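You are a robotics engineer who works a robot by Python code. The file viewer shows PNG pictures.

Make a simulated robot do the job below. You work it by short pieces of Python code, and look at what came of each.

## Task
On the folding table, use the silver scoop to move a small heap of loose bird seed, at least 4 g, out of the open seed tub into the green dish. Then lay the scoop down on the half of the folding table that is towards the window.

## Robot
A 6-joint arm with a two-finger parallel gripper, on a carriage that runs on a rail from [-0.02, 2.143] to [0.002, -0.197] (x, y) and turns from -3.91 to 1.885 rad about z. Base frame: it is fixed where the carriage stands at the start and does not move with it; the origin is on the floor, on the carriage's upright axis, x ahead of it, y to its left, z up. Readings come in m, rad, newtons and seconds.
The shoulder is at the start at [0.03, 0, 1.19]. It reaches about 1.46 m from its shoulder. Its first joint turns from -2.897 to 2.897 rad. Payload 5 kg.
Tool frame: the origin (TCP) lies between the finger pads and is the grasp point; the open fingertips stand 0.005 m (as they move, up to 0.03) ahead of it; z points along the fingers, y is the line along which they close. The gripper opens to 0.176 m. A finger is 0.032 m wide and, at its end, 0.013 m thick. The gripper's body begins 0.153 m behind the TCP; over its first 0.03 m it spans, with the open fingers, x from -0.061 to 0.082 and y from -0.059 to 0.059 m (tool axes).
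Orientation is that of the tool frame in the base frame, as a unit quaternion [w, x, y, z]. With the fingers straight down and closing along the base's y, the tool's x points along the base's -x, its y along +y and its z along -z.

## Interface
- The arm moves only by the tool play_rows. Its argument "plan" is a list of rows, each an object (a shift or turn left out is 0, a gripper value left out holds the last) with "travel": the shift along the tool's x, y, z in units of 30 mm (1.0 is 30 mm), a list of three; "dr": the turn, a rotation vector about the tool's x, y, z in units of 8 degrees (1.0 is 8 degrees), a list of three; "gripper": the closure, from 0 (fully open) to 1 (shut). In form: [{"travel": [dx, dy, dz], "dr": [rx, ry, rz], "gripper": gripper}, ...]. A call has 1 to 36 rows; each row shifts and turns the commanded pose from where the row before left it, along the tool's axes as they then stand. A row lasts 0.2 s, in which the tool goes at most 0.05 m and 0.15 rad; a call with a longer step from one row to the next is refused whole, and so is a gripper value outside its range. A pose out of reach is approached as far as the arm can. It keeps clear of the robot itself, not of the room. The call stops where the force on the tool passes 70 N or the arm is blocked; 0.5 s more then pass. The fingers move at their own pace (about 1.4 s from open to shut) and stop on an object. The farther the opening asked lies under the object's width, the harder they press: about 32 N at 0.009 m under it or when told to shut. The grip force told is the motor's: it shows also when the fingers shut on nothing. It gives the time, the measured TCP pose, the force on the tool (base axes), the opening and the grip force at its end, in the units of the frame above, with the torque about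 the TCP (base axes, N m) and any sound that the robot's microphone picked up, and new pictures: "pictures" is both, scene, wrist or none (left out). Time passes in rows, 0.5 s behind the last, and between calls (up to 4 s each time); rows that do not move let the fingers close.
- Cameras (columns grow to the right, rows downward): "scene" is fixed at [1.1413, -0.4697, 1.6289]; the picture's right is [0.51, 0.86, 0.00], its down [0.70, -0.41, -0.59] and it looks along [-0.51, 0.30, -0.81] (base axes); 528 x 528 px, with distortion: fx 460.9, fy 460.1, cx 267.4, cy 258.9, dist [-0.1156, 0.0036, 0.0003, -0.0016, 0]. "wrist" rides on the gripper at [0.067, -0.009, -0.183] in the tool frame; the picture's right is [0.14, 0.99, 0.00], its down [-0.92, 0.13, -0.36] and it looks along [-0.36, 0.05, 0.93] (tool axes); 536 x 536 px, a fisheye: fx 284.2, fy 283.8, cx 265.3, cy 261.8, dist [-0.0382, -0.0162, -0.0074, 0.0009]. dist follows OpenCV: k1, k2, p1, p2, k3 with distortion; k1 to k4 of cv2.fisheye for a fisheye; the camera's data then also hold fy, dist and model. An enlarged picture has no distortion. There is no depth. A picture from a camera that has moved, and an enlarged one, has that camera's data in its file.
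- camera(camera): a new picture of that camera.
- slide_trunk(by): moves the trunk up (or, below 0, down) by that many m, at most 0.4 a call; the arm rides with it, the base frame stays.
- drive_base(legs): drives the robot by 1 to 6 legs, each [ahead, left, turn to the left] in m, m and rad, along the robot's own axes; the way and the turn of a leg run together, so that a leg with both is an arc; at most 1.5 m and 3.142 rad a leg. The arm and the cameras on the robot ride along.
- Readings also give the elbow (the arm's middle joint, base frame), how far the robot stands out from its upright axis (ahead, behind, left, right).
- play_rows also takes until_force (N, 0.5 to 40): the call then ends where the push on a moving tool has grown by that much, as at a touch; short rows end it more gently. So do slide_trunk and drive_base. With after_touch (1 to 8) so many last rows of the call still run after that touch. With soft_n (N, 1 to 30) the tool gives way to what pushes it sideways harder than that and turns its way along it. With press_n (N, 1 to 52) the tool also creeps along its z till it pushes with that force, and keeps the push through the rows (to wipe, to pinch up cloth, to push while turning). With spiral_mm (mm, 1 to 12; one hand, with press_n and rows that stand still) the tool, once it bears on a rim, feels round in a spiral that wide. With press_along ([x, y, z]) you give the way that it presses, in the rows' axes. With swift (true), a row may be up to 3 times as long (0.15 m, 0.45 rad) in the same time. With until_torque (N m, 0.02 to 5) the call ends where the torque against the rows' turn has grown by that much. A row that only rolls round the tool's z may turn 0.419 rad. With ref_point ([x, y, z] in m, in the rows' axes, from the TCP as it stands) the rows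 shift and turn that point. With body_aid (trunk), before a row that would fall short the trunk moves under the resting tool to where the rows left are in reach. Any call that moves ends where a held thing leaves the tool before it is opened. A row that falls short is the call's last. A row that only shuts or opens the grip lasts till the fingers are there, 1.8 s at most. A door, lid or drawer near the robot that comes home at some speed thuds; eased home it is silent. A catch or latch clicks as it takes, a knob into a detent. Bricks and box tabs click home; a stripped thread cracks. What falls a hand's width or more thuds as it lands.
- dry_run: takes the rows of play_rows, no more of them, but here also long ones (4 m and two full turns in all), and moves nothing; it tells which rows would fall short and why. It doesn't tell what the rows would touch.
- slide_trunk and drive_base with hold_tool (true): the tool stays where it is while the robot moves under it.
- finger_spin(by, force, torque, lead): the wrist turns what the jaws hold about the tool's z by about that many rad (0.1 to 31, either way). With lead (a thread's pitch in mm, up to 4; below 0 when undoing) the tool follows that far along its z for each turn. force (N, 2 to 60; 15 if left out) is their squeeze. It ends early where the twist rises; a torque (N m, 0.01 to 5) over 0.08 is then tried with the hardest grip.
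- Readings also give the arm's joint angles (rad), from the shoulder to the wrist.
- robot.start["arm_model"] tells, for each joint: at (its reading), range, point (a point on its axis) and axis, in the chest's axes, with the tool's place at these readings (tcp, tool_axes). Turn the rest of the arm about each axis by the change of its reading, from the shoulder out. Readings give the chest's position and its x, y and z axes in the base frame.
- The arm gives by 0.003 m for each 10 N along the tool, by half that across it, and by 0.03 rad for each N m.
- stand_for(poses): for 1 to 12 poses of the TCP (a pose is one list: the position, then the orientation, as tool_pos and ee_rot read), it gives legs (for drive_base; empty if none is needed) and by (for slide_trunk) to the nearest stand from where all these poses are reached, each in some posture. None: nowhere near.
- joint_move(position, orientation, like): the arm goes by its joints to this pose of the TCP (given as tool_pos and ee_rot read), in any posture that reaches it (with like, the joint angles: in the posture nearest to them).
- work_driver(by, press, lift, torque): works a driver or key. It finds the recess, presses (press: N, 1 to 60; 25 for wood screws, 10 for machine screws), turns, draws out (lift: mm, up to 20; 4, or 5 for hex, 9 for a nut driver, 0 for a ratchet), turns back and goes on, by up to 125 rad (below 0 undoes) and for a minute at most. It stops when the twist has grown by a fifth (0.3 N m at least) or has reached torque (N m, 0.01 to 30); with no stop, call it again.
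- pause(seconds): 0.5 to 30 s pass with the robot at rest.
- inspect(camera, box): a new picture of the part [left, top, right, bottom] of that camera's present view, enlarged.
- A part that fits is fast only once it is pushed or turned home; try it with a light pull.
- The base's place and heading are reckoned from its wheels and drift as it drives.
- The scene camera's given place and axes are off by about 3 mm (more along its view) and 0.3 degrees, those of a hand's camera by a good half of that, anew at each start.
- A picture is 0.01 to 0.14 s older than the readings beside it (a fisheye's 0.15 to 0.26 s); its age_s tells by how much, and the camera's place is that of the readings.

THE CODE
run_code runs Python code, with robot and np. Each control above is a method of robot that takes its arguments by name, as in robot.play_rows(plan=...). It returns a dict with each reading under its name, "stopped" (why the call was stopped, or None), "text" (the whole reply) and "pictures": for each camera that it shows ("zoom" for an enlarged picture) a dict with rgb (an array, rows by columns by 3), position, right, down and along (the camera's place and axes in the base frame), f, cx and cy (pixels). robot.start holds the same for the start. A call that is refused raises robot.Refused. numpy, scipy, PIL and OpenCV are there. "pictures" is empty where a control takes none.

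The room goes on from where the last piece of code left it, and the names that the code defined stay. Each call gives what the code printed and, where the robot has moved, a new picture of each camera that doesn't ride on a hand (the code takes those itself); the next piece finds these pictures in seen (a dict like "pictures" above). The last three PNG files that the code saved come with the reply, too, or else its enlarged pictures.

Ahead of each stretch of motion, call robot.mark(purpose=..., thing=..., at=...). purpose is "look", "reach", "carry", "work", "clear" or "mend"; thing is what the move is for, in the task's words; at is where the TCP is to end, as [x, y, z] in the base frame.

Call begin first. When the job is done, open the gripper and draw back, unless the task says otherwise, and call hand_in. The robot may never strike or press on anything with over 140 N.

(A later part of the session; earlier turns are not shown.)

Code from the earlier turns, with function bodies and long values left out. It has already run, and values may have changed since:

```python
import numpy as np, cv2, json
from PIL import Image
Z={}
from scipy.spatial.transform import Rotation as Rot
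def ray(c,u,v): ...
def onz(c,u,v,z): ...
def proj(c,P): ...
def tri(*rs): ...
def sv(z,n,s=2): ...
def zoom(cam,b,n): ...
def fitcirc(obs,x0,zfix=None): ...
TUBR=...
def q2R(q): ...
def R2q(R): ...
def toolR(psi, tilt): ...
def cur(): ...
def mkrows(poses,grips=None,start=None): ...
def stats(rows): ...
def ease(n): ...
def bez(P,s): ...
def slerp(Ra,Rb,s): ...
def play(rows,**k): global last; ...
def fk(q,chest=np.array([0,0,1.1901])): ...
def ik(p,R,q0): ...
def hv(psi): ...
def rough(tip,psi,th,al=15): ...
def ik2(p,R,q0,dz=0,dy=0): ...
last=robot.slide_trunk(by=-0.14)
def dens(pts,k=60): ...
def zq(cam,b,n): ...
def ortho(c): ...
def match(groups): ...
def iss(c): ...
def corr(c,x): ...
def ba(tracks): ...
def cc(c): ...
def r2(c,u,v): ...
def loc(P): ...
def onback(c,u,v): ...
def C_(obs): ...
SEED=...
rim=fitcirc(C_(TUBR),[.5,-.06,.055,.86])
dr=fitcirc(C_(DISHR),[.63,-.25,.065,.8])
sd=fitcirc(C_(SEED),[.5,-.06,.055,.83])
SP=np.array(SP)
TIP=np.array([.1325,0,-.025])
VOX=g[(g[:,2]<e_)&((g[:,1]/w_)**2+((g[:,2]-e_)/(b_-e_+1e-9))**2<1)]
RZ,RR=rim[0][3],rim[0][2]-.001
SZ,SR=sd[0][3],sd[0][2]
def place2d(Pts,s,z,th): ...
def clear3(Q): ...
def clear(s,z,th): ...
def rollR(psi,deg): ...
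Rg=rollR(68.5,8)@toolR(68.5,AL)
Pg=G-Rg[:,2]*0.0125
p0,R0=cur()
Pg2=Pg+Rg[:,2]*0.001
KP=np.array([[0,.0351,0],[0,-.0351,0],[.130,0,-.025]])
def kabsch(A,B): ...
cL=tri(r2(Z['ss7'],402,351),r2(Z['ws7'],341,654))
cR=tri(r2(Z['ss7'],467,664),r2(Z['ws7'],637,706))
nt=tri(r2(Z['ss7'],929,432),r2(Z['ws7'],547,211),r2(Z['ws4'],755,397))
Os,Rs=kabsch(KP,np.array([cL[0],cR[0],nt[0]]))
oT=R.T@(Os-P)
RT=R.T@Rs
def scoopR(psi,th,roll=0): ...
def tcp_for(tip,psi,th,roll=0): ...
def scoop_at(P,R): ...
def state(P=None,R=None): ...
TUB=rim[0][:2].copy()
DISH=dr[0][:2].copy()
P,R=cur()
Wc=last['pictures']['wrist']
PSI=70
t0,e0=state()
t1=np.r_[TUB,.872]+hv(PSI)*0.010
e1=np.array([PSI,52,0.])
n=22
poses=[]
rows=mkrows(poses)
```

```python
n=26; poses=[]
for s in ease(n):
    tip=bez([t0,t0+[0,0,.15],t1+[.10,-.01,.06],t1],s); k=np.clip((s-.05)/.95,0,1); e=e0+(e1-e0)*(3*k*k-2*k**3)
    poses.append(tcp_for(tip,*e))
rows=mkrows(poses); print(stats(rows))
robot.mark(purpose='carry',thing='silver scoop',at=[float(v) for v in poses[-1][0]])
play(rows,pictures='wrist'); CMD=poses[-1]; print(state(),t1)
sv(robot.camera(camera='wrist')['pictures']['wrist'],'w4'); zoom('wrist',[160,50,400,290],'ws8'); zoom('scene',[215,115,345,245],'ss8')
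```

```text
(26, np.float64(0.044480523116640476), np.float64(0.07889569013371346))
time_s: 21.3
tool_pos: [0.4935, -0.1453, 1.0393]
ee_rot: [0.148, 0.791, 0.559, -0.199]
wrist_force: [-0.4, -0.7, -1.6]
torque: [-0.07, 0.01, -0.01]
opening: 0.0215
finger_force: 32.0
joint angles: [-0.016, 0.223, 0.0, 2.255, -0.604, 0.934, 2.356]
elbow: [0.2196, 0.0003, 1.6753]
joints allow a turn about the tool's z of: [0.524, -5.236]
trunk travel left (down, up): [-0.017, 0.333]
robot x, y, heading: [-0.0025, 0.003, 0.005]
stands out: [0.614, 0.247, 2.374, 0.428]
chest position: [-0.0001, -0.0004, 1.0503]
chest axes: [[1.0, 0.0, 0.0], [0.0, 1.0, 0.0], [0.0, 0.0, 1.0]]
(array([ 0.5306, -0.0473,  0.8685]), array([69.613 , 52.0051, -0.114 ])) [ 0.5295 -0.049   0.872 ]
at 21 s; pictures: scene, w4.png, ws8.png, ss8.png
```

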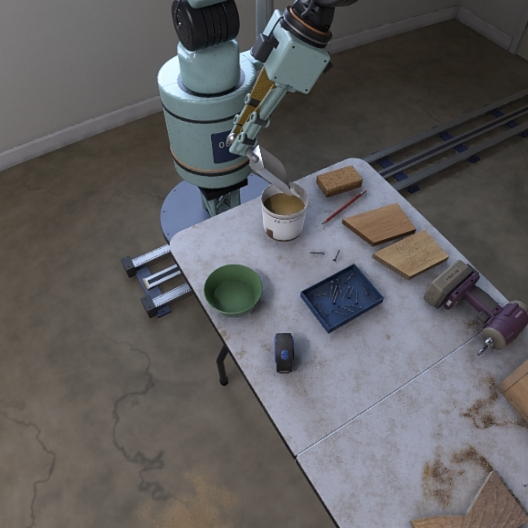

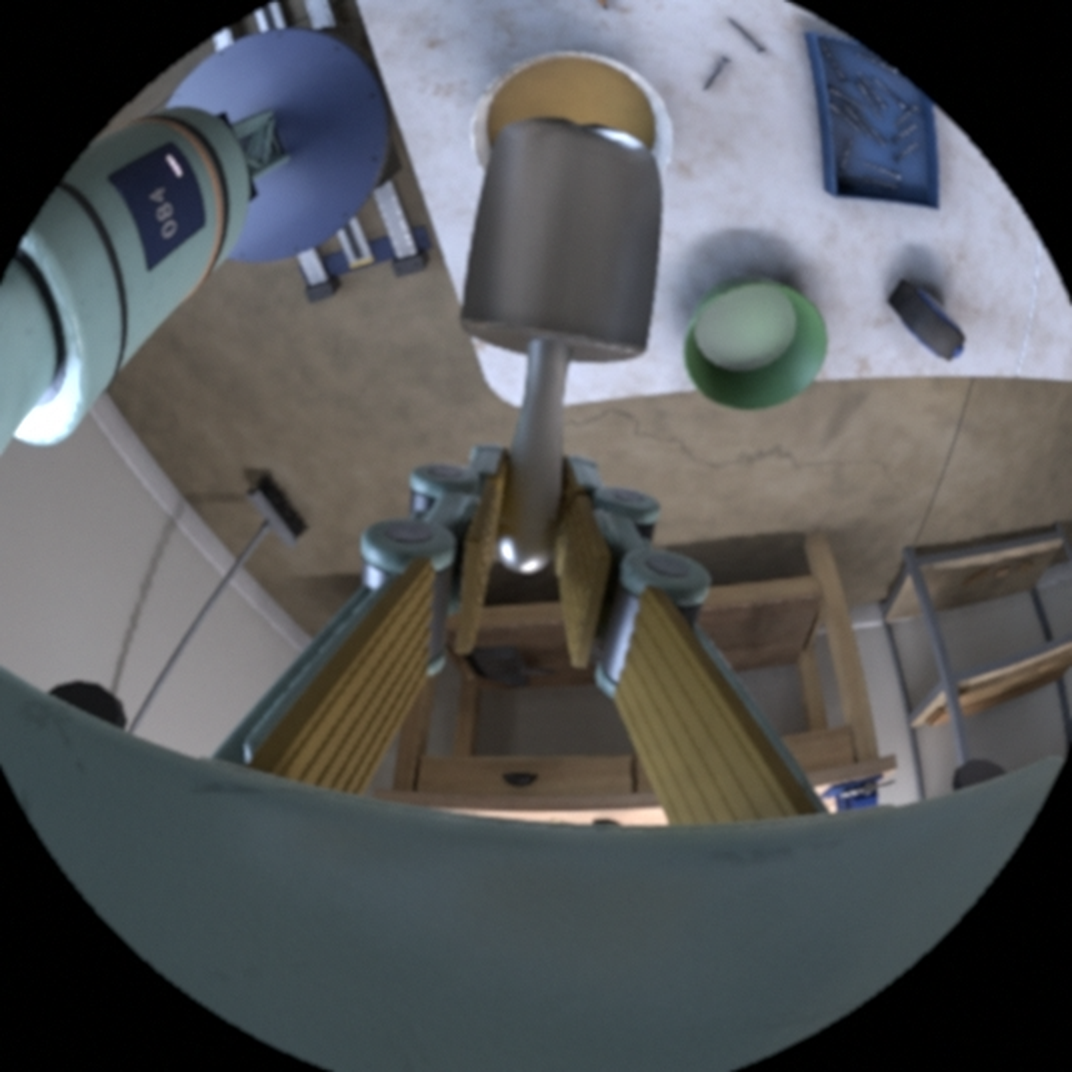

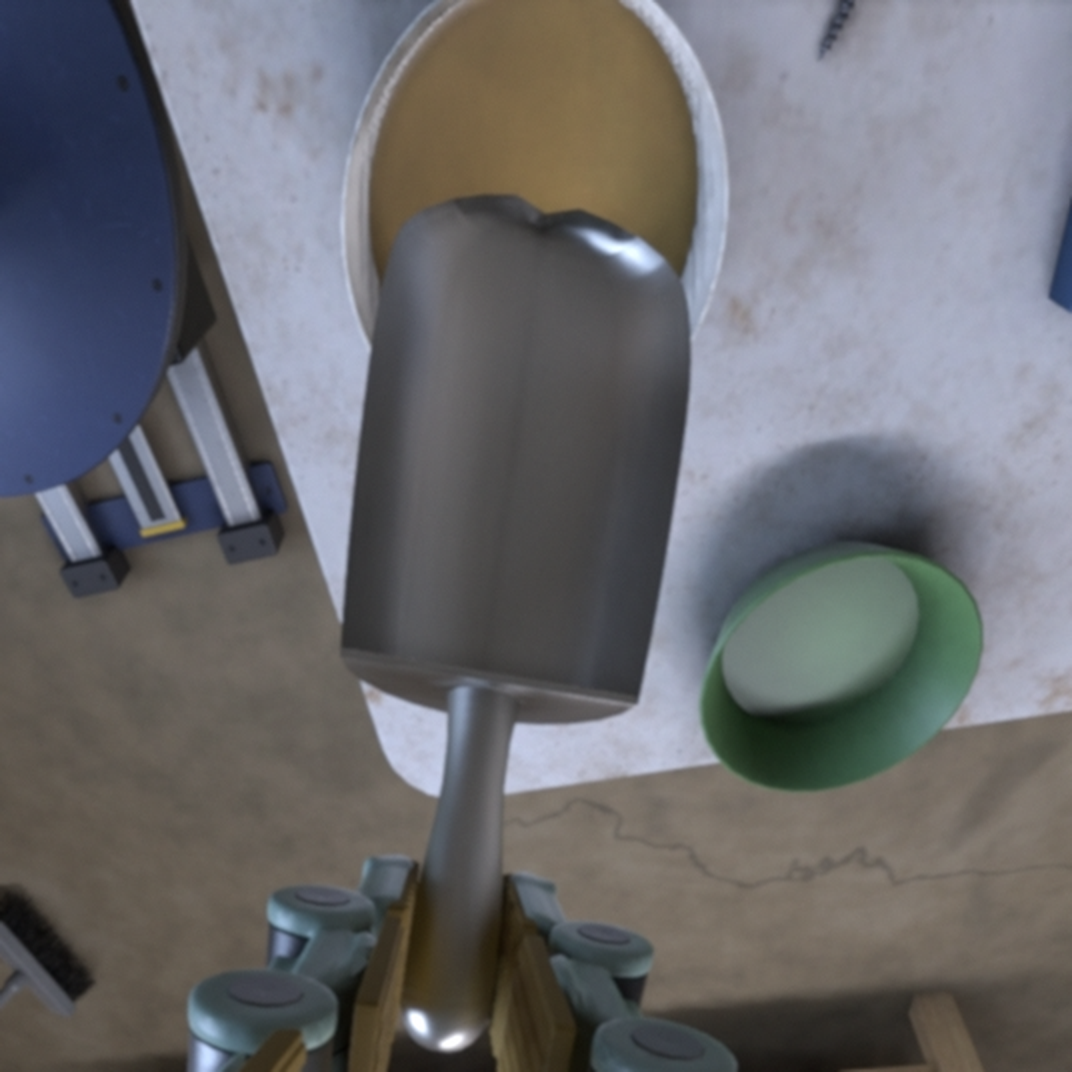

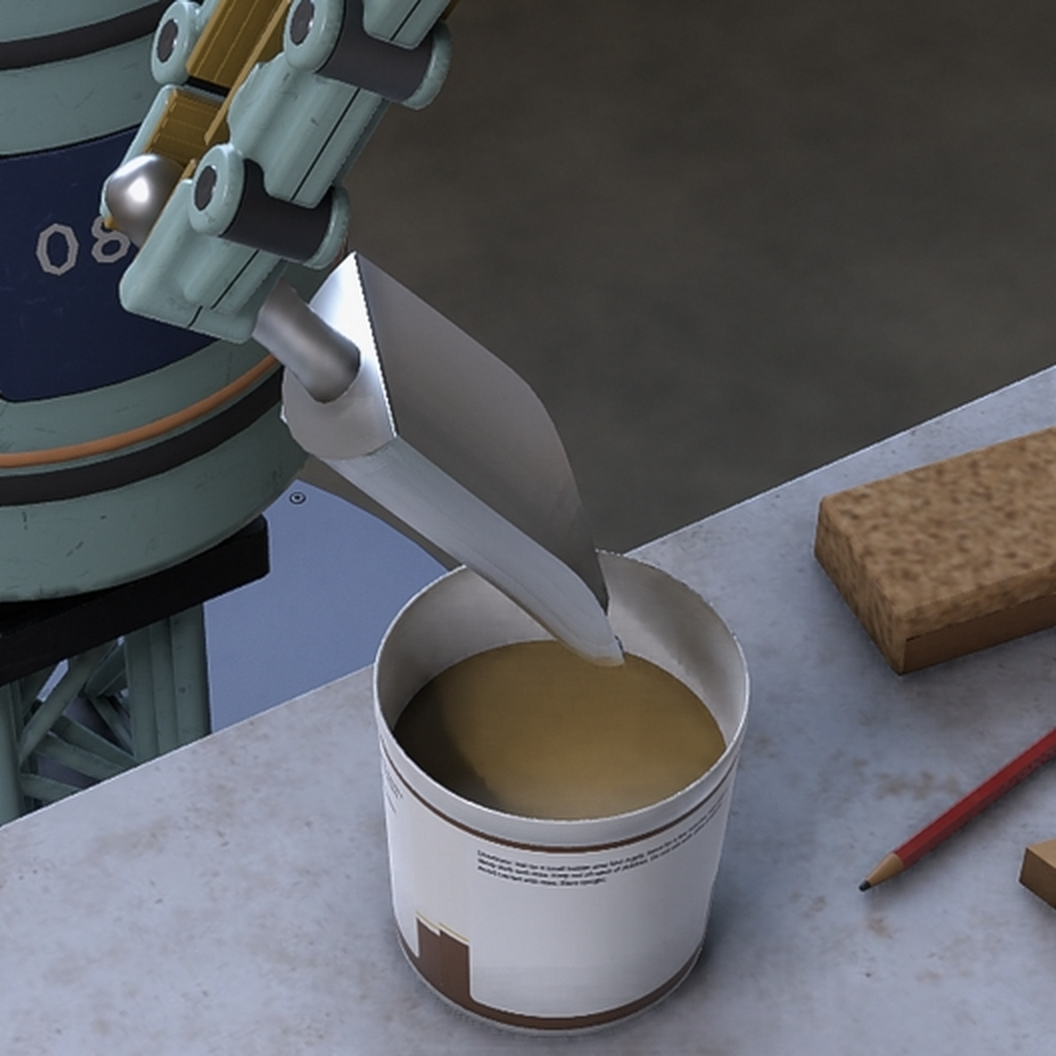

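```python
print(tri(r2(Z['ss8'],355,252),r2(Z['ws8'],341,654)),tri(r2(Z['ss8'],396,435),r2(Z['ws8'],637,705)))
P,R=cur(); o,S=scoop_at(P,R); print(KP@S.T+o)
zq('wrist',[220,10,350,140],'wt9'); zq('scene',[238,138,322,222],'st9')
def circ(c,r,z): t=np.linspace(0,2*np.pi,90); return np.stack([c[0]+r*np.cos(t),c[1]+r*np.sin(t),np.full(90,z)],1)
EDGE=np.concatenate([SP[0::25],SP[24::25],SP[12::25],SP[:25]])
def overlay(n,sets,out):
    im=np.array(Image.fromarray(Z[n]['rgb']).resize((Z[n]['rgb'].shape[1]*2,)*2,Image.LANCZOS))
    for Q,col in sets:
        for u,v in proj(cc(Z[n]),Q)*2+.5:
            if abs(u)<3000 and abs(v)<3000: cv2.circle(im,(int(round(u)),int(round(v))),1,col,-1)
    Image.fromarray(im).save(out+'.png')
sets=[(EDGE@S.T+o,(255,0,0)),(circ(TUB,rim[0][2],RZ),(0,255,0)),(circ(TUB,SR,SZ),(0,0,255))]
overlay('wt9',sets,'o1');overlay('st9',sets,'o2');overlay('ws8',sets+[(circ(DISH,dr[0][2],dr[0][3]),(255,255,0))],'o3')
```

```text
(array([ 0.4745, -0.0957,  0.9855]), [0.00032658702584430313, 0.0003265870258442228]) (array([ 0.5401, -0.1213,  0.9855]), [0.0005210451879485137, 0.0005210451879486542])
[[ 0.4761 -0.0931  0.9883]
 [ 0.542  -0.1174  0.9883]
 [ 0.5301 -0.0487  0.8705]]
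at 21 s; pictures: o1.png, o2.png, o3.png
```

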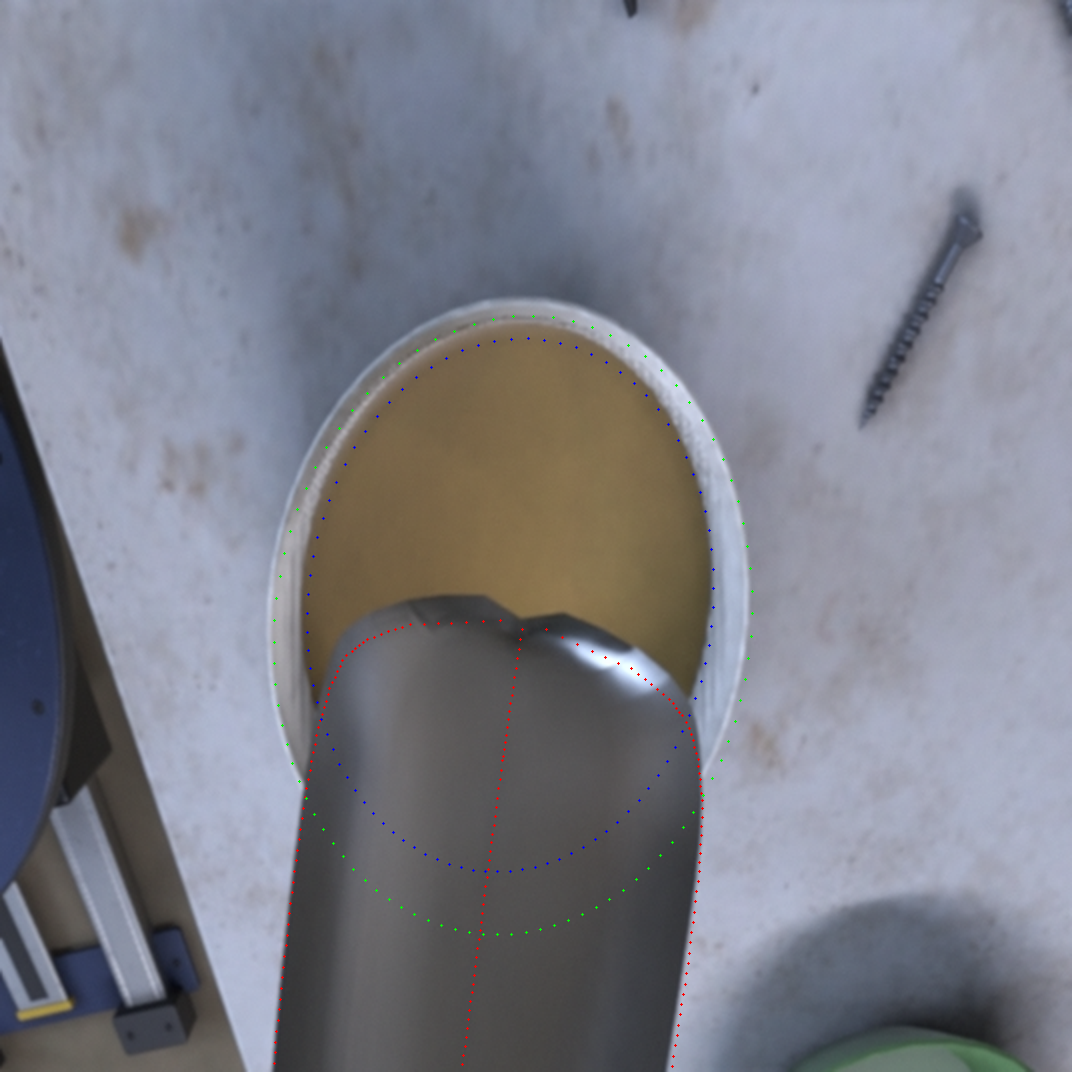

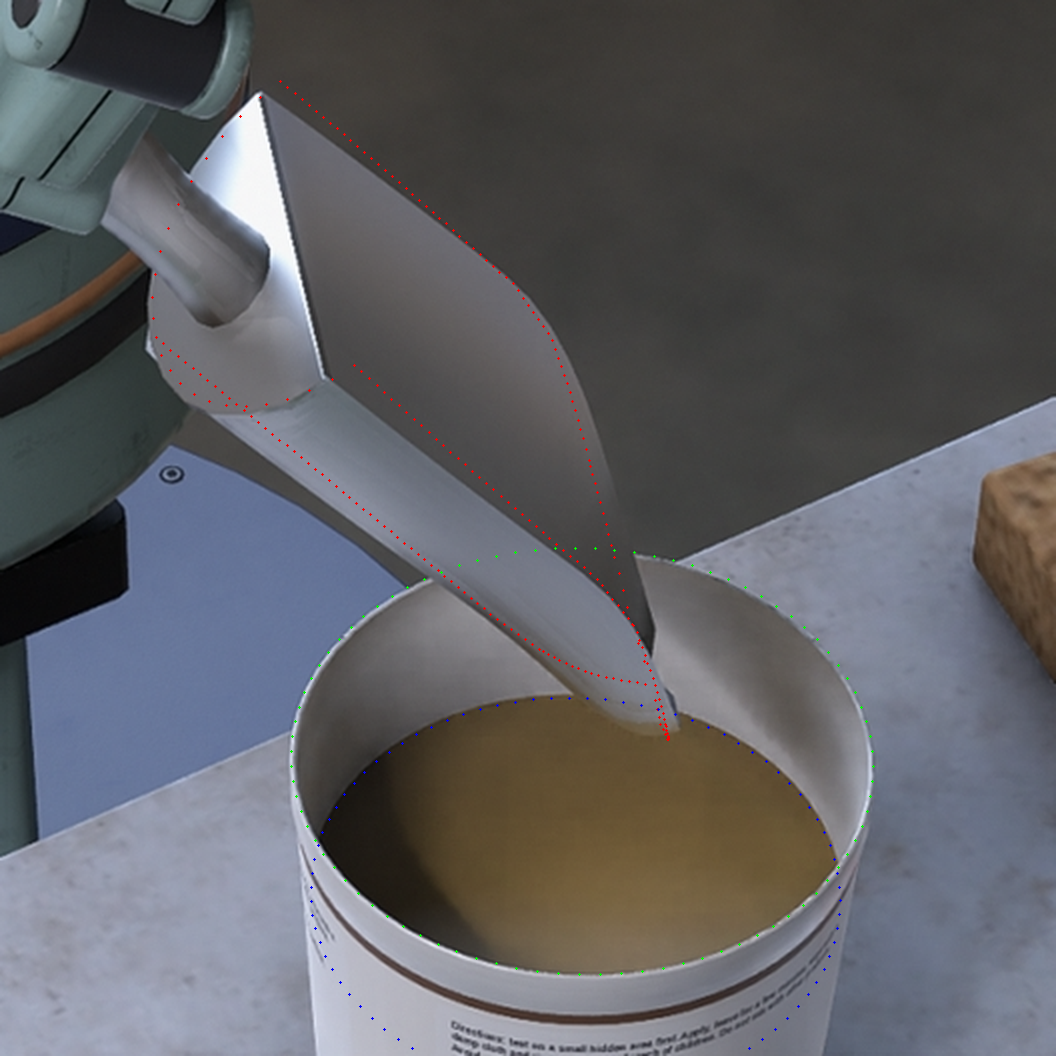

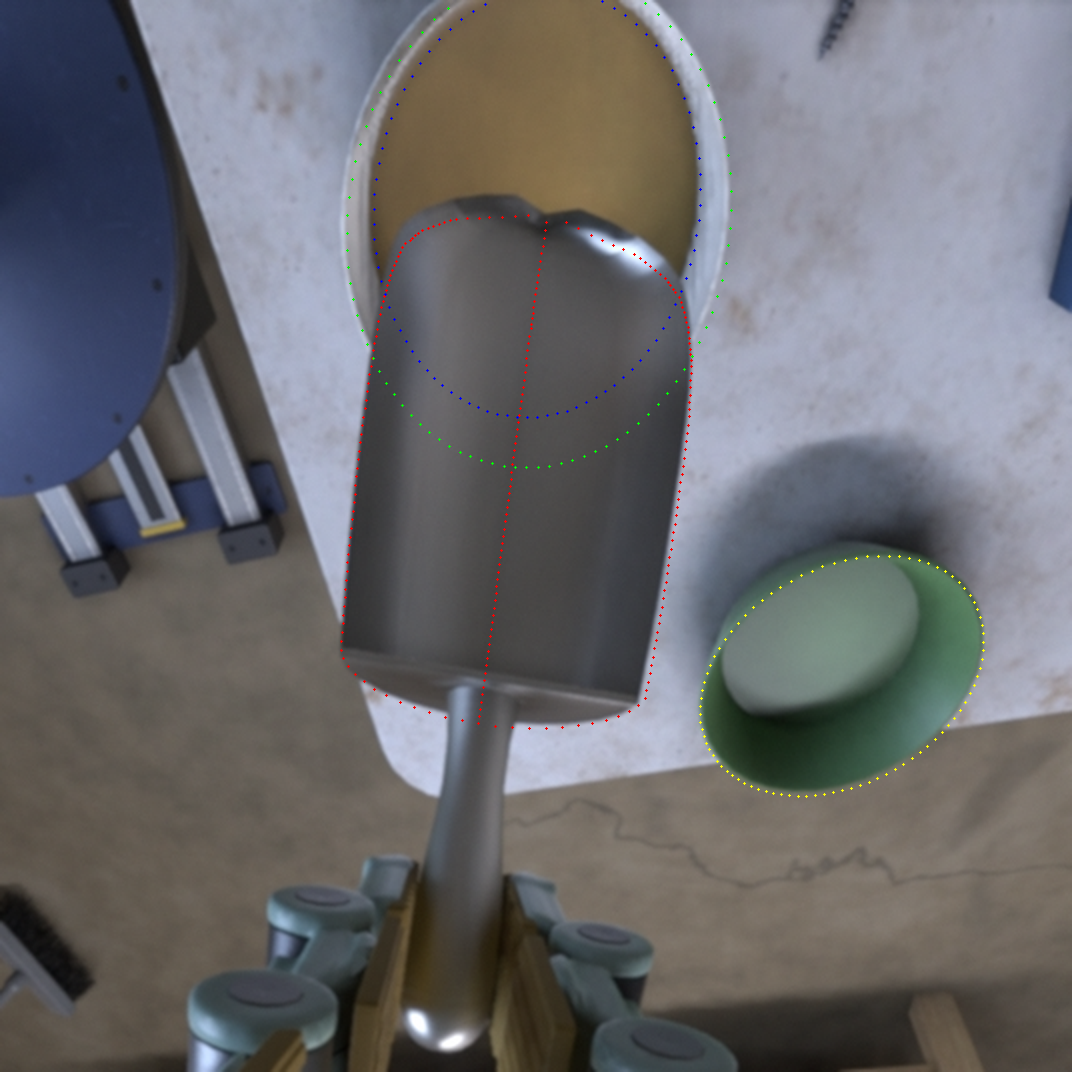

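```python
rim2=fitcirc(C_([(Z['tub'],TUBR[0][1]),(Z['wt9'],[(302,786),(275,705),(266,620),(280,520),(320,425),(380,357),(450,312),(525,296),(600,312),(670,370),(720,455),(745,550),(748,630),(735,705),(706,770)])]),rim[0]);print(rim2)
sd2=fitcirc(C_([SEED[0],(Z['wt9'],[(315,705),(302,620),(312,530),(350,440),(420,362),(520,323),(600,345),(660,402),(700,490),(712,590),(695,695)])]),sd[0]);print(sd2)
a=tri(r2(Z['st9'],261,92),r2(Z['ws8'],341,654));b=tri(r2(Z['st9'],326,376),r2(Z['ws8'],637,705))
l1=tri(r2(Z['st9'],655,628),r2(Z['wt9'],483,596));l2=tri(r2(Z['st9'],670,690),r2(Z['wt9'],563,613));l3=tri(r2(Z['st9'],679,728),r2(Z['wt9'],635,646))
for t in(a,b,l1,l2,l3): print(t,S.T@(t[0]-o)*1000)
D=[r2(Z['wt9'],*x) for x in dens([(273,1071),(287,920),(305,785),(318,712),(330,665),(343,632),(370,614),(410,600),(483,596)])]
for pt in [(400,196),(480,255),(520,288),(555,333),(580,390),(605,465),(635,555)]:
    t=min([tri(r2(Z['st9'],*pt),d) for d in D],key=lambda t:t[1][0]); print(S.T@(t[0]-o)*1000,round(t[1][0]*1e3,2))
D=[r2(Z['wt9'],*x) for x in dens([(668,1071),(688,930),(701,830),(701,750),(692,702),(668,672),(635,646)])]
for pt in [(450,470),(520,522),(580,570),(615,603),(640,640),(660,685)]:
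    t=min([tri(r2(Z['st9'],*pt),d) for d in D],key=lambda t:t[1][0]); print(S.T@(t[0]-o)*1000,round(t[1][0]*1e3,2))
```

```text
(array([ 0.5249, -0.0568,  0.0547,  0.8481]), np.float64(0.0011789332916226913))
(array([ 0.5255, -0.0573,  0.0514,  0.8121]), np.float64(0.0009545504003465599))
(array([ 0.4745, -0.0957,  0.9857]), [0.000369224108975447, 0.00036922410897544914]) [ 0.2087 35.719  -3.9383]
(array([ 0.5401, -0.1211,  0.9857]), [0.00045687305559963574, 0.0004568730555998549]) [ -0.3872 -34.6059  -4.8589]
(array([ 0.5229, -0.0409,  0.8721]), [0.00043454354203011753, 0.0004345435420301512]) [131.6721   9.4465 -20.1747]
(array([ 0.5385, -0.0471,  0.8728]), [0.0008138065579206545, 0.0008138065579207124]) [130.8706  -7.2973 -20.0449]
(array([ 0.5523, -0.0543,  0.8791]), [0.0008006201514213716, 0.0008006201514214293]) [124.7243 -22.7111 -17.7036]
[36.8666 37.3331 -1.8373] 0.02
[58.4549 37.6074 -0.1594] 0.01
[70.079  37.6297  0.2651] 0.05
[83.1592 37.3873 -1.579 ] 0.02
[97.5197 37.02   -6.3823] 0.02
[113.798   34.4249 -13.063 ] 0.01
[126.4027  23.448  -18.0111] 0.03
[ 29.8124 -36.614   -2.416 ] 0.44
[ 47.5775 -36.9069  -1.3957] 0.02
[ 64.4327 -36.9932  -0.9242] 0.04
[ 75.2608 -37.1798  -1.3085] 0.01
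[ 86.124  -36.9458  -3.6725] 0.04
[ 97.9706 -36.9432  -7.7122] 0.01
at 21 s; pictures: none, as the robot has not moved
```

```python
o2=o+S@np.array([0,0.0005,-0.0044]); S2=S@Rot.from_euler('YX',[-3.7,0.7],degrees=True).as_matrix()
oT=R.T@(o2-P); RT=R.T@S2
ex=np.array([0,22,48,68,83,97,107,114,125,129.5,132])/1e3
ey=np.array([35.3,36.6,37.3,37.3,37.2,37,36,34,24,16,8])/1e3
ez=np.array([0,0,0,0,-2.5,-8.5,-12.8,-16,-21.3,-23.3,-24.3])/1e3
bz=-np.array([34.5,34.5,34.5,34.5,34.5,34.5,34.5,34,31.5,29,26])/1e3
SP=[]
for x in np.r_[np.linspace(0,.11,56),np.linspace(.111,.132,16)]:
    w_,e_,b_=[np.interp(x,ex,a) for a in(ey,ez,bz)]
    for t in np.linspace(-np.pi/2,np.pi/2,25): SP.append([x,w_*np.sin(t),e_+(b_-e_)*np.cos(t)])
SP=np.array(SP); EDGE=np.concatenate([SP[0::25],SP[24::25],SP[12::25],SP[9::25],SP[6::25],SP[:25]])
TUB=np.array([0.5251,-0.0569]); RZ=0.8488; RR=0.0535; SZ=0.8123
o,S=scoop_at(P,R); print(state())
sets=[(EDGE@S.T+o,(255,0,0)),(circ(TUB,.0546,RZ),(0,255,0)),(circ(TUB,SR,SZ),(0,0,255))]
overlay('wt9',sets,'o1');overlay('st9',sets,'o2')
for z in (.865,.855,.845,.835,.825,.815,.805,.795,.79,.785,.78,.775):
    out=[]
    for th in range(0,66,5):
        c,s=max((clear(s,z,th),s) for s in np.arange(0,.052,.001))
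        if c>.002 and len(out)<4: out.append('th%d s%.0f c%.1f ml%.0f'%(th,s*1e3,c*1e3,(place2d(VOX,0,z,th)[:,2]<SZ).sum()*.008))
    print(z,out)
```

```text
(array([ 0.5313, -0.0431,  0.87  ]), array([69.6241, 48.3051,  0.5945]))
0.865 ['th0 s42 c6.8 ml0', 'th5 s47 c15.4 ml0', 'th10 s38 c22.2 ml0', 'th15 s30 c27.8 ml0']
0.855 ['th5 s51 c5.9 ml0', 'th10 s41 c13.0 ml0', 'th15 s35 c19.2 ml0', 'th20 s28 c23.9 ml0']
0.845 ['th10 s48 c4.4 ml0', 'th15 s41 c11.3 ml0', 'th20 s34 c16.6 ml0', 'th25 s26 c20.4 ml0']
0.835 ['th15 s48 c3.6 ml0', 'th20 s41 c9.9 ml0', 'th25 s33 c14.3 ml0', 'th30 s24 c17.3 ml0']
0.825 ['th20 s48 c3.0 ml0', 'th25 s41 c8.9 ml0', 'th30 s33 c13.0 ml0', 'th35 s25 c15.9 ml0']
0.815 ['th25 s48 c2.8 ml0', 'th30 s40 c8.0 ml0', 'th35 s32 c11.9 ml0', 'th40 s25 c14.8 ml0']
0.805 ['th30 s47 c2.9 ml4', 'th35 s39 c7.6 ml3', 'th40 s31 c11.3 ml2', 'th45 s24 c13.9 ml2']
0.795 ['th35 s45 c3.0 ml15', 'th40 s37 c7.3 ml12', 'th45 s29 c10.8 ml10', 'th50 s22 c13.3 ml9']
0.79 ['th40 s40 c5.1 ml19', 'th45 s32 c9.2 ml18', 'th50 s24 c12.1 ml15', 'th55 s17 c13.9 ml13']
0.785 ['th40 s42 c3.0 ml28', 'th45 s34 c7.3 ml24', 'th50 s27 c10.6 ml21', 'th55 s19 c13.0 ml19']
0.78 ['th45 s37 c5.5 ml34', 'th50 s29 c9.3 ml29', 'th55 s21 c12.0 ml27', 'th60 s13 c13.7 ml25']
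0.775 ['th45 s39 c3.8 ml42', 'th50 s31 c7.8 ml38', 'th55 s23 c10.8 ml35', 'th60 s15 c12.9 ml32']
at 21 s; pictures: o1.png, o2.png
```

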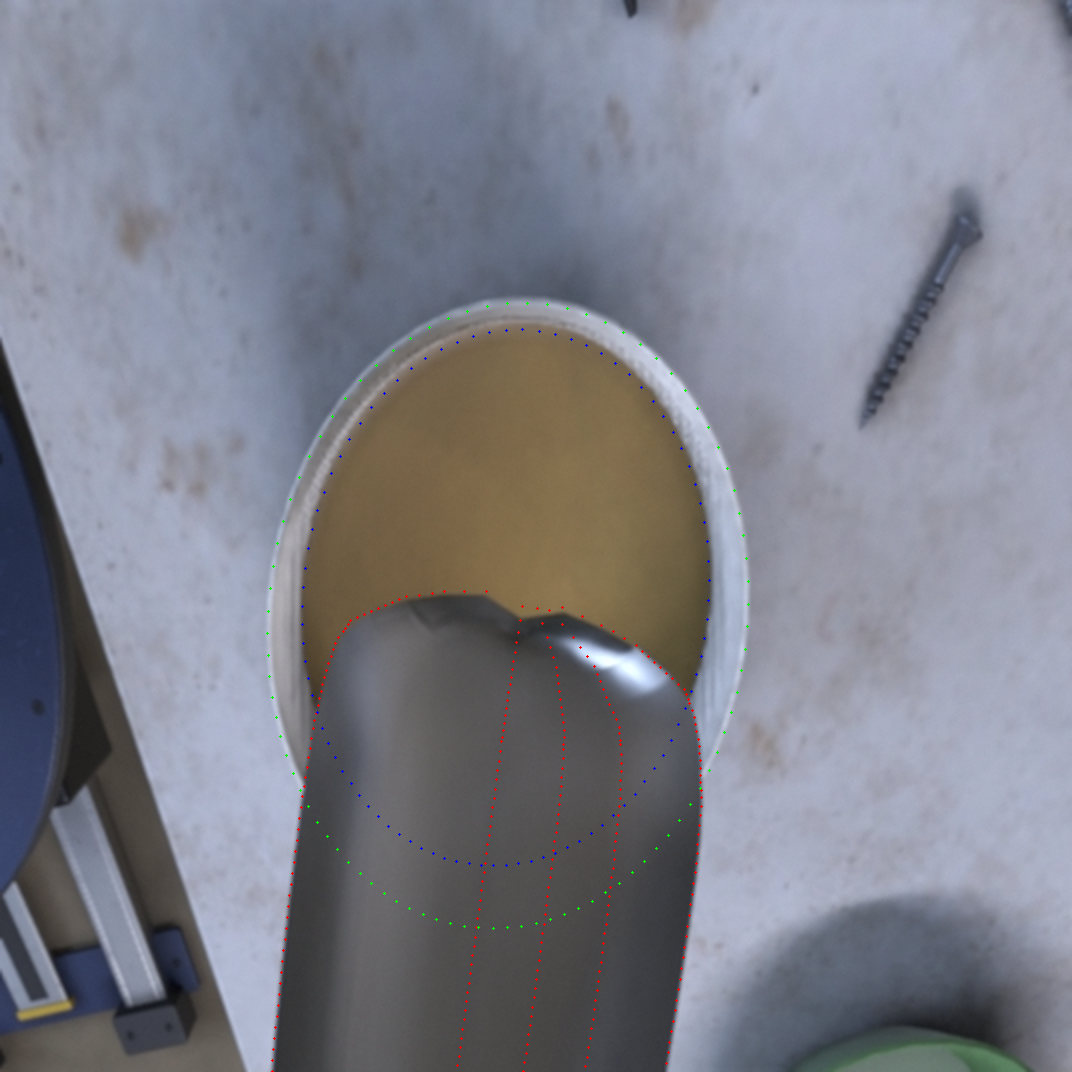

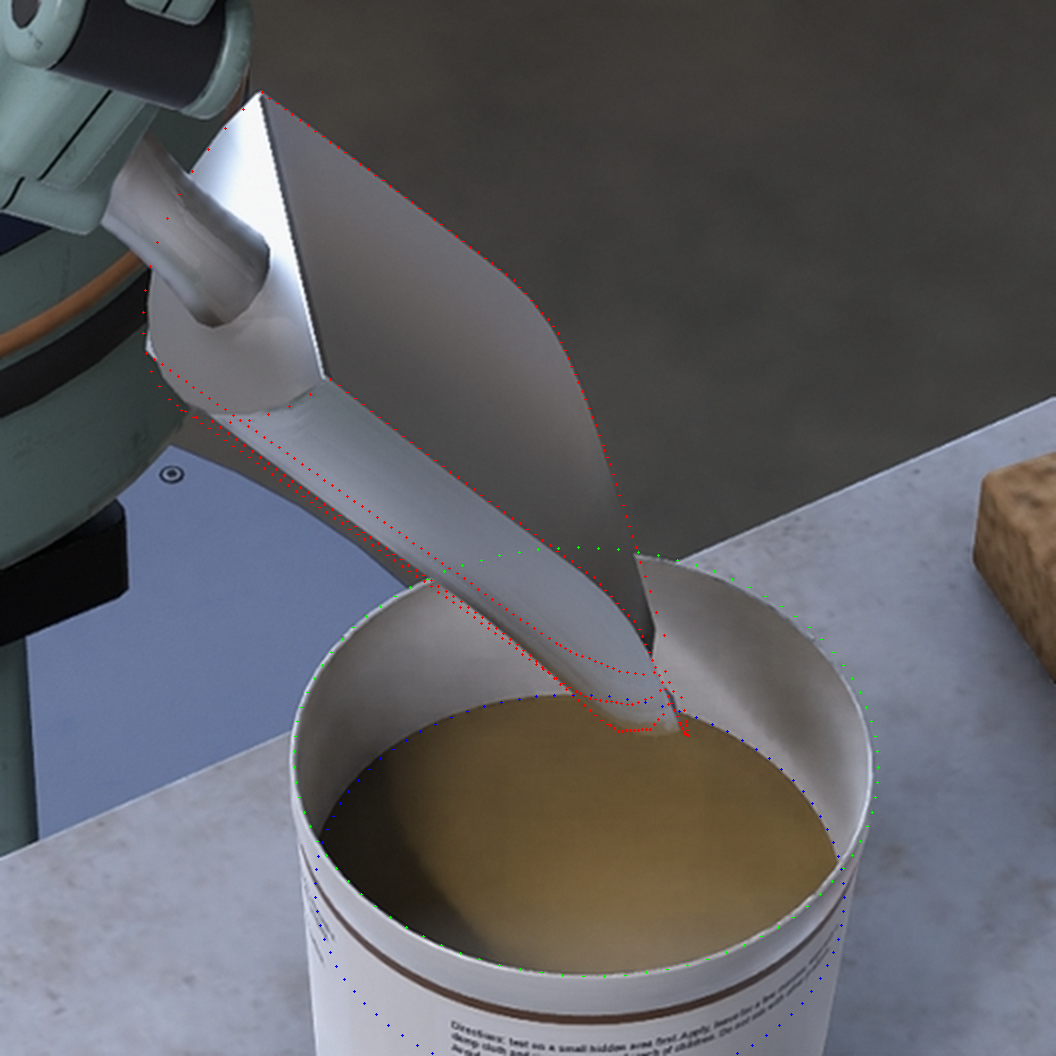

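```python
from scipy.interpolate import PchipInterpolator
def path(keys,n,sched=None):
    K=np.array(keys,float) # tip xyz, psi, th, roll
    d=np.r_[0,np.cumsum(np.hypot(np.linalg.norm(np.diff(K[:,:3],axis=0),axis=1),0.15*np.radians(np.linalg.norm(np.diff(K[:,3:],axis=0),axis=1))))]
    return PchipInterpolator(d/d[-1],K)(ease(n) if sched is None else sched)
def tk(s,z,th): return np.r_[np.r_[TUB,z]+hv(PSI)*s,PSI,th,0]
def tubclear(k):
    Q=(SP-TIP)@scoopR(*k[3:]).T+k[:3]; Q[:,:2]-=TUB; return clear3(Q)
K=path([np.r_[state()],tk(.010,.83,51),tk(.014,.808,51),tk(.024,.790,49.5),tk(.034,.783,45.8)],13)
for k in K: print(k,round(tubclear(k)*1e3,1))
poses=[tcp_for(k[:3],*k[3:]) for k in K]; rows=mkrows(poses); print(stats(rows))
robot.mark(purpose='work',thing='bird seed in the seed tub',at=[float(v) for v in poses[-1][0]])
play(rows); print(state(),K[-1],tubclear(np.r_[state()]))
def look():
    global sets
    P,R=cur();o,S=scoop_at(P,R)
    zq('wrist',[175,20,385,230],'wa'); zq('scene',[225,150,325,250],'sa')
    sets=[(EDGE[:144]@S.T+o,(255,0,0)),(circ(TUB,.0546,RZ),(0,255,0))]
    overlay('wa',sets,'o1');overlay('sa',sets,'o2')
look()
```

```text
[ 0.5311 -0.0436  0.8684 69.6493 48.4858  0.5546] 37.4
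[ 0.5304 -0.0447  0.8638 69.717  48.9716  0.4475] 34.9
[ 0.5297 -0.046   0.8569 69.8113 49.647   0.2985] 31.3
[ 0.529  -0.0469  0.8481 69.9091 50.3484  0.1437] 26.1
[ 0.5286 -0.0474  0.8379 69.9815 50.8671  0.0293] 21.0
[ 0.5286 -0.0474  0.8268 70.     51.      0.    ] 18.1
[ 0.5292 -0.0456  0.8153 70.     51.      0.    ] 16.7
[ 0.5303 -0.0427  0.8047 70.     50.9412  0.    ] 15.7
[ 0.532  -0.038   0.795  70.     50.2385  0.    ] 12.7
[ 0.5337 -0.0332  0.7888 70.     49.2183  0.    ] 10.9
[ 0.5352 -0.0291  0.7853 70.     47.6609  0.    ] 9.2
[ 0.5363 -0.0261  0.7835 70.     46.3144  0.    ] 7.8
[ 0.5367 -0.025   0.783  70.     45.8     0.    ] 7.4
(13, np.float64(0.011680401628861836), np.float64(0.02718197184359504))
time_s: 24.2
tool_pos: [0.4965, -0.1326, 0.9473]
ee_rot: [0.144, 0.789, 0.57, -0.178]
wrist_force: [-0.6, 1.0, -2.1]
torque: [-0.05, 0.07, -0.03]
opening: 0.0215
finger_force: 32.0
joint angles: [-0.017, 0.339, 0.0, 2.347, -0.698, 0.723, 2.501]
elbow: [0.2873, 0.0057, 1.6493]
joints allow a turn about the tool's z of: [0.524, -5.411]
trunk travel left (down, up): [-0.017, 0.333]
robot x, y, heading: [-0.0025, 0.003, 0.005]
stands out: [0.608, 0.247, 2.374, 0.428]
chest position: [0.0001, -0.0003, 1.0502]
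chest axes: [[1.0, 0.0, -0.0002], [0.0, 1.0, -0.0001], [0.0002, 0.0001, 1.0]]
(array([ 0.5359, -0.0239,  0.7825]), array([70.2923, 46.0112, -0.3908])) [ 0.5367 -0.025   0.783  70.     45.8     0.    ] 0.006198797126308345
at 24 s; pictures: scene, o1.png, o2.png
```

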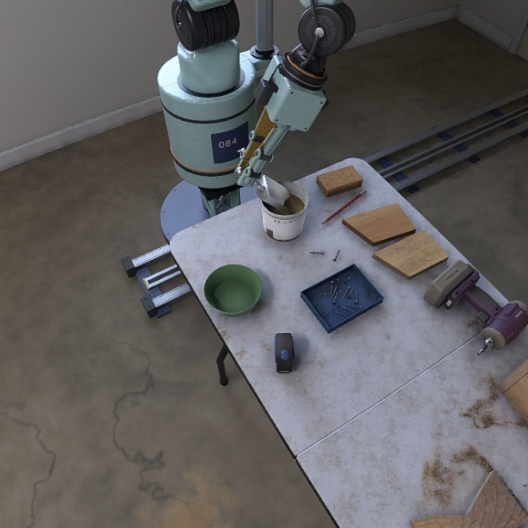

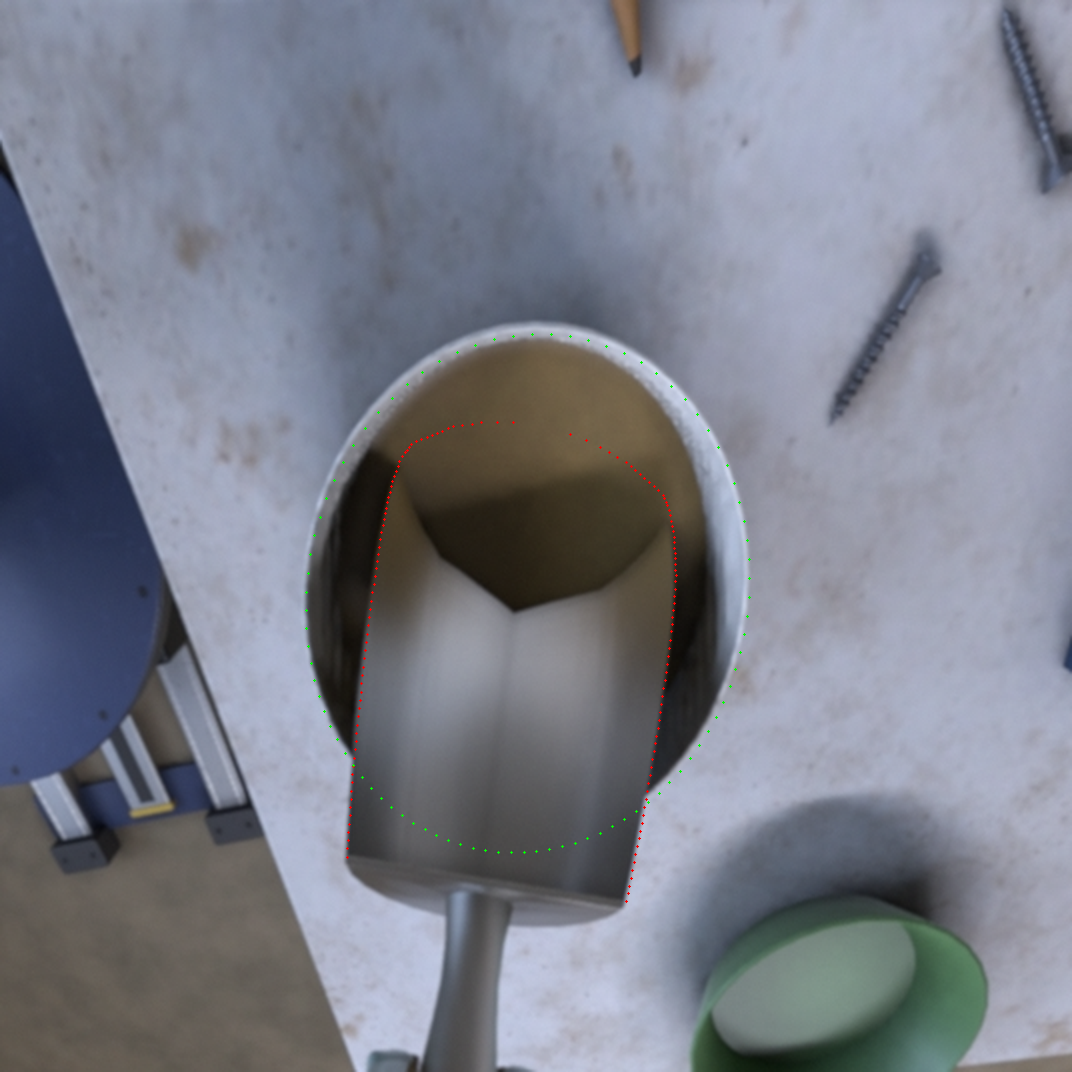

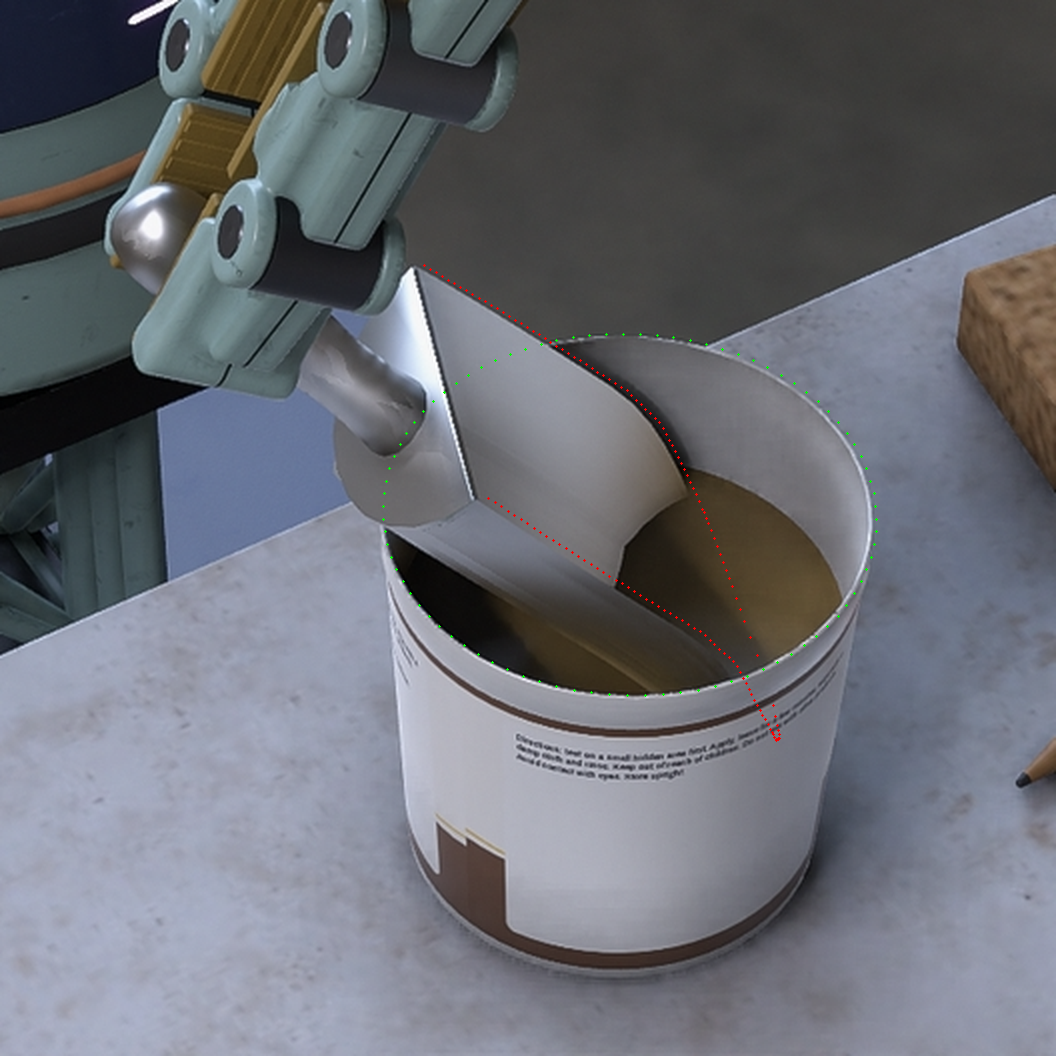

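```python
TUB=TUB+hv(PSI)[:2]*0.001
K=path([np.r_[state()],tk(.0385,.790,40.5),tk(.042,.805,33),tk(.043,.815,28),tk(.0435,.825,23),tk(.044,.835,18),tk(.044,.846,13),tk(.044,.862,5),tk(.043,.884,-3)],18)
for k in K: print(k,round(tubclear(k)*1e3,1))
poses=[tcp_for(k[:3],*k[3:]) for k in K]; rows=mkrows(poses); print(stats(rows))
robot.mark(purpose='work',thing='bird seed in the seed tub',at=[float(v) for v in poses[-1][0]])
play(rows); print(state(),K[-1],tubclear(np.r_[state()]))
look()
```

```text
[ 0.5362 -0.0235  0.7831 70.2564 45.5214 -0.3429] 6.7
[ 0.537  -0.0223  0.7848 70.1558 44.1389 -0.2083] 6.5
[ 0.5381 -0.0207  0.7877 70.0329 42.0117 -0.044 ] 5.9
[ 0.5389 -0.0191  0.792  70.     39.3167  0.    ] 5.4
[ 0.5394 -0.0176  0.7982 70.     36.2212  0.    ] 5.5
[ 0.5398 -0.0164  0.8055 70.     32.7375  0.    ] 5.8
[ 0.5401 -0.0157  0.8132 70.     28.8905  0.    ] 6.0
[ 0.5403 -0.0152  0.8213 70.     24.8324  0.    ] 6.3
[ 0.5404 -0.0148  0.8296 70.     20.6596  0.    ] 6.9
[ 0.5405 -0.0146  0.8381 70.     16.5538  0.    ] 8.1
[ 0.5405 -0.0146  0.8467 70.     12.6424  0.    ] 9.0
[ 0.5405 -0.0146  0.8543 70.      8.7284  0.    ] 10.8
[ 0.5405 -0.0146  0.8615 70.      5.2229  0.    ] 12.0
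[ 0.5404 -0.0147  0.8685 70.      2.3605  0.    ] 14.2
[ 0.5403 -0.015   0.8747 70.      0.0722  0.    ] 16.5
[ 0.5402 -0.0153  0.8796 70.     -1.6053  0.    ] 18.6
[ 0.5402 -0.0155  0.8828 70.     -2.6422  0.    ] 20.1
[ 0.5401 -0.0156  0.884  70.     -3.      0.    ] 20.6
(18, np.float64(0.008598168141001864), np.float64(0.07282913195715067))
time_s: 27.9
tool_pos: [0.4711, -0.2055, 0.9079]
ee_rot: [-0.098, 0.804, 0.563, 0.168]
wrist_force: [-0.9, -0.1, -0.3]
torque: [-0.03, 0.02, 0.03]
opening: 0.0215
finger_force: 31.6
joint angles: [0.688, 0.387, 0.0, 2.377, 0.707, 0.602, 0.6]
elbow: [0.2516, -0.18, 1.6366]
joints allow a turn about the tool's z of: [2.443, -3.491]
trunk travel left (down, up): [-0.017, 0.333]
robot x, y, heading: [-0.0025, 0.003, 0.005]
stands out: [0.514, 0.247, 2.374, 0.428]
chest position: [-0.0001, -0.0006, 1.0502]
chest axes: [[1.0, 0.0, 0.0], [0.0, 1.0, 0.0002], [0.0, -0.0002, 1.0]]
(array([ 0.5412, -0.0181,  0.8862]), array([69.5368, -2.7553,  0.0184])) [ 0.5401 -0.0156  0.884  70.     -3.      0.    ] 0.0233599975236548
at 28 s; pictures: scene, o1.png, o2.png
```

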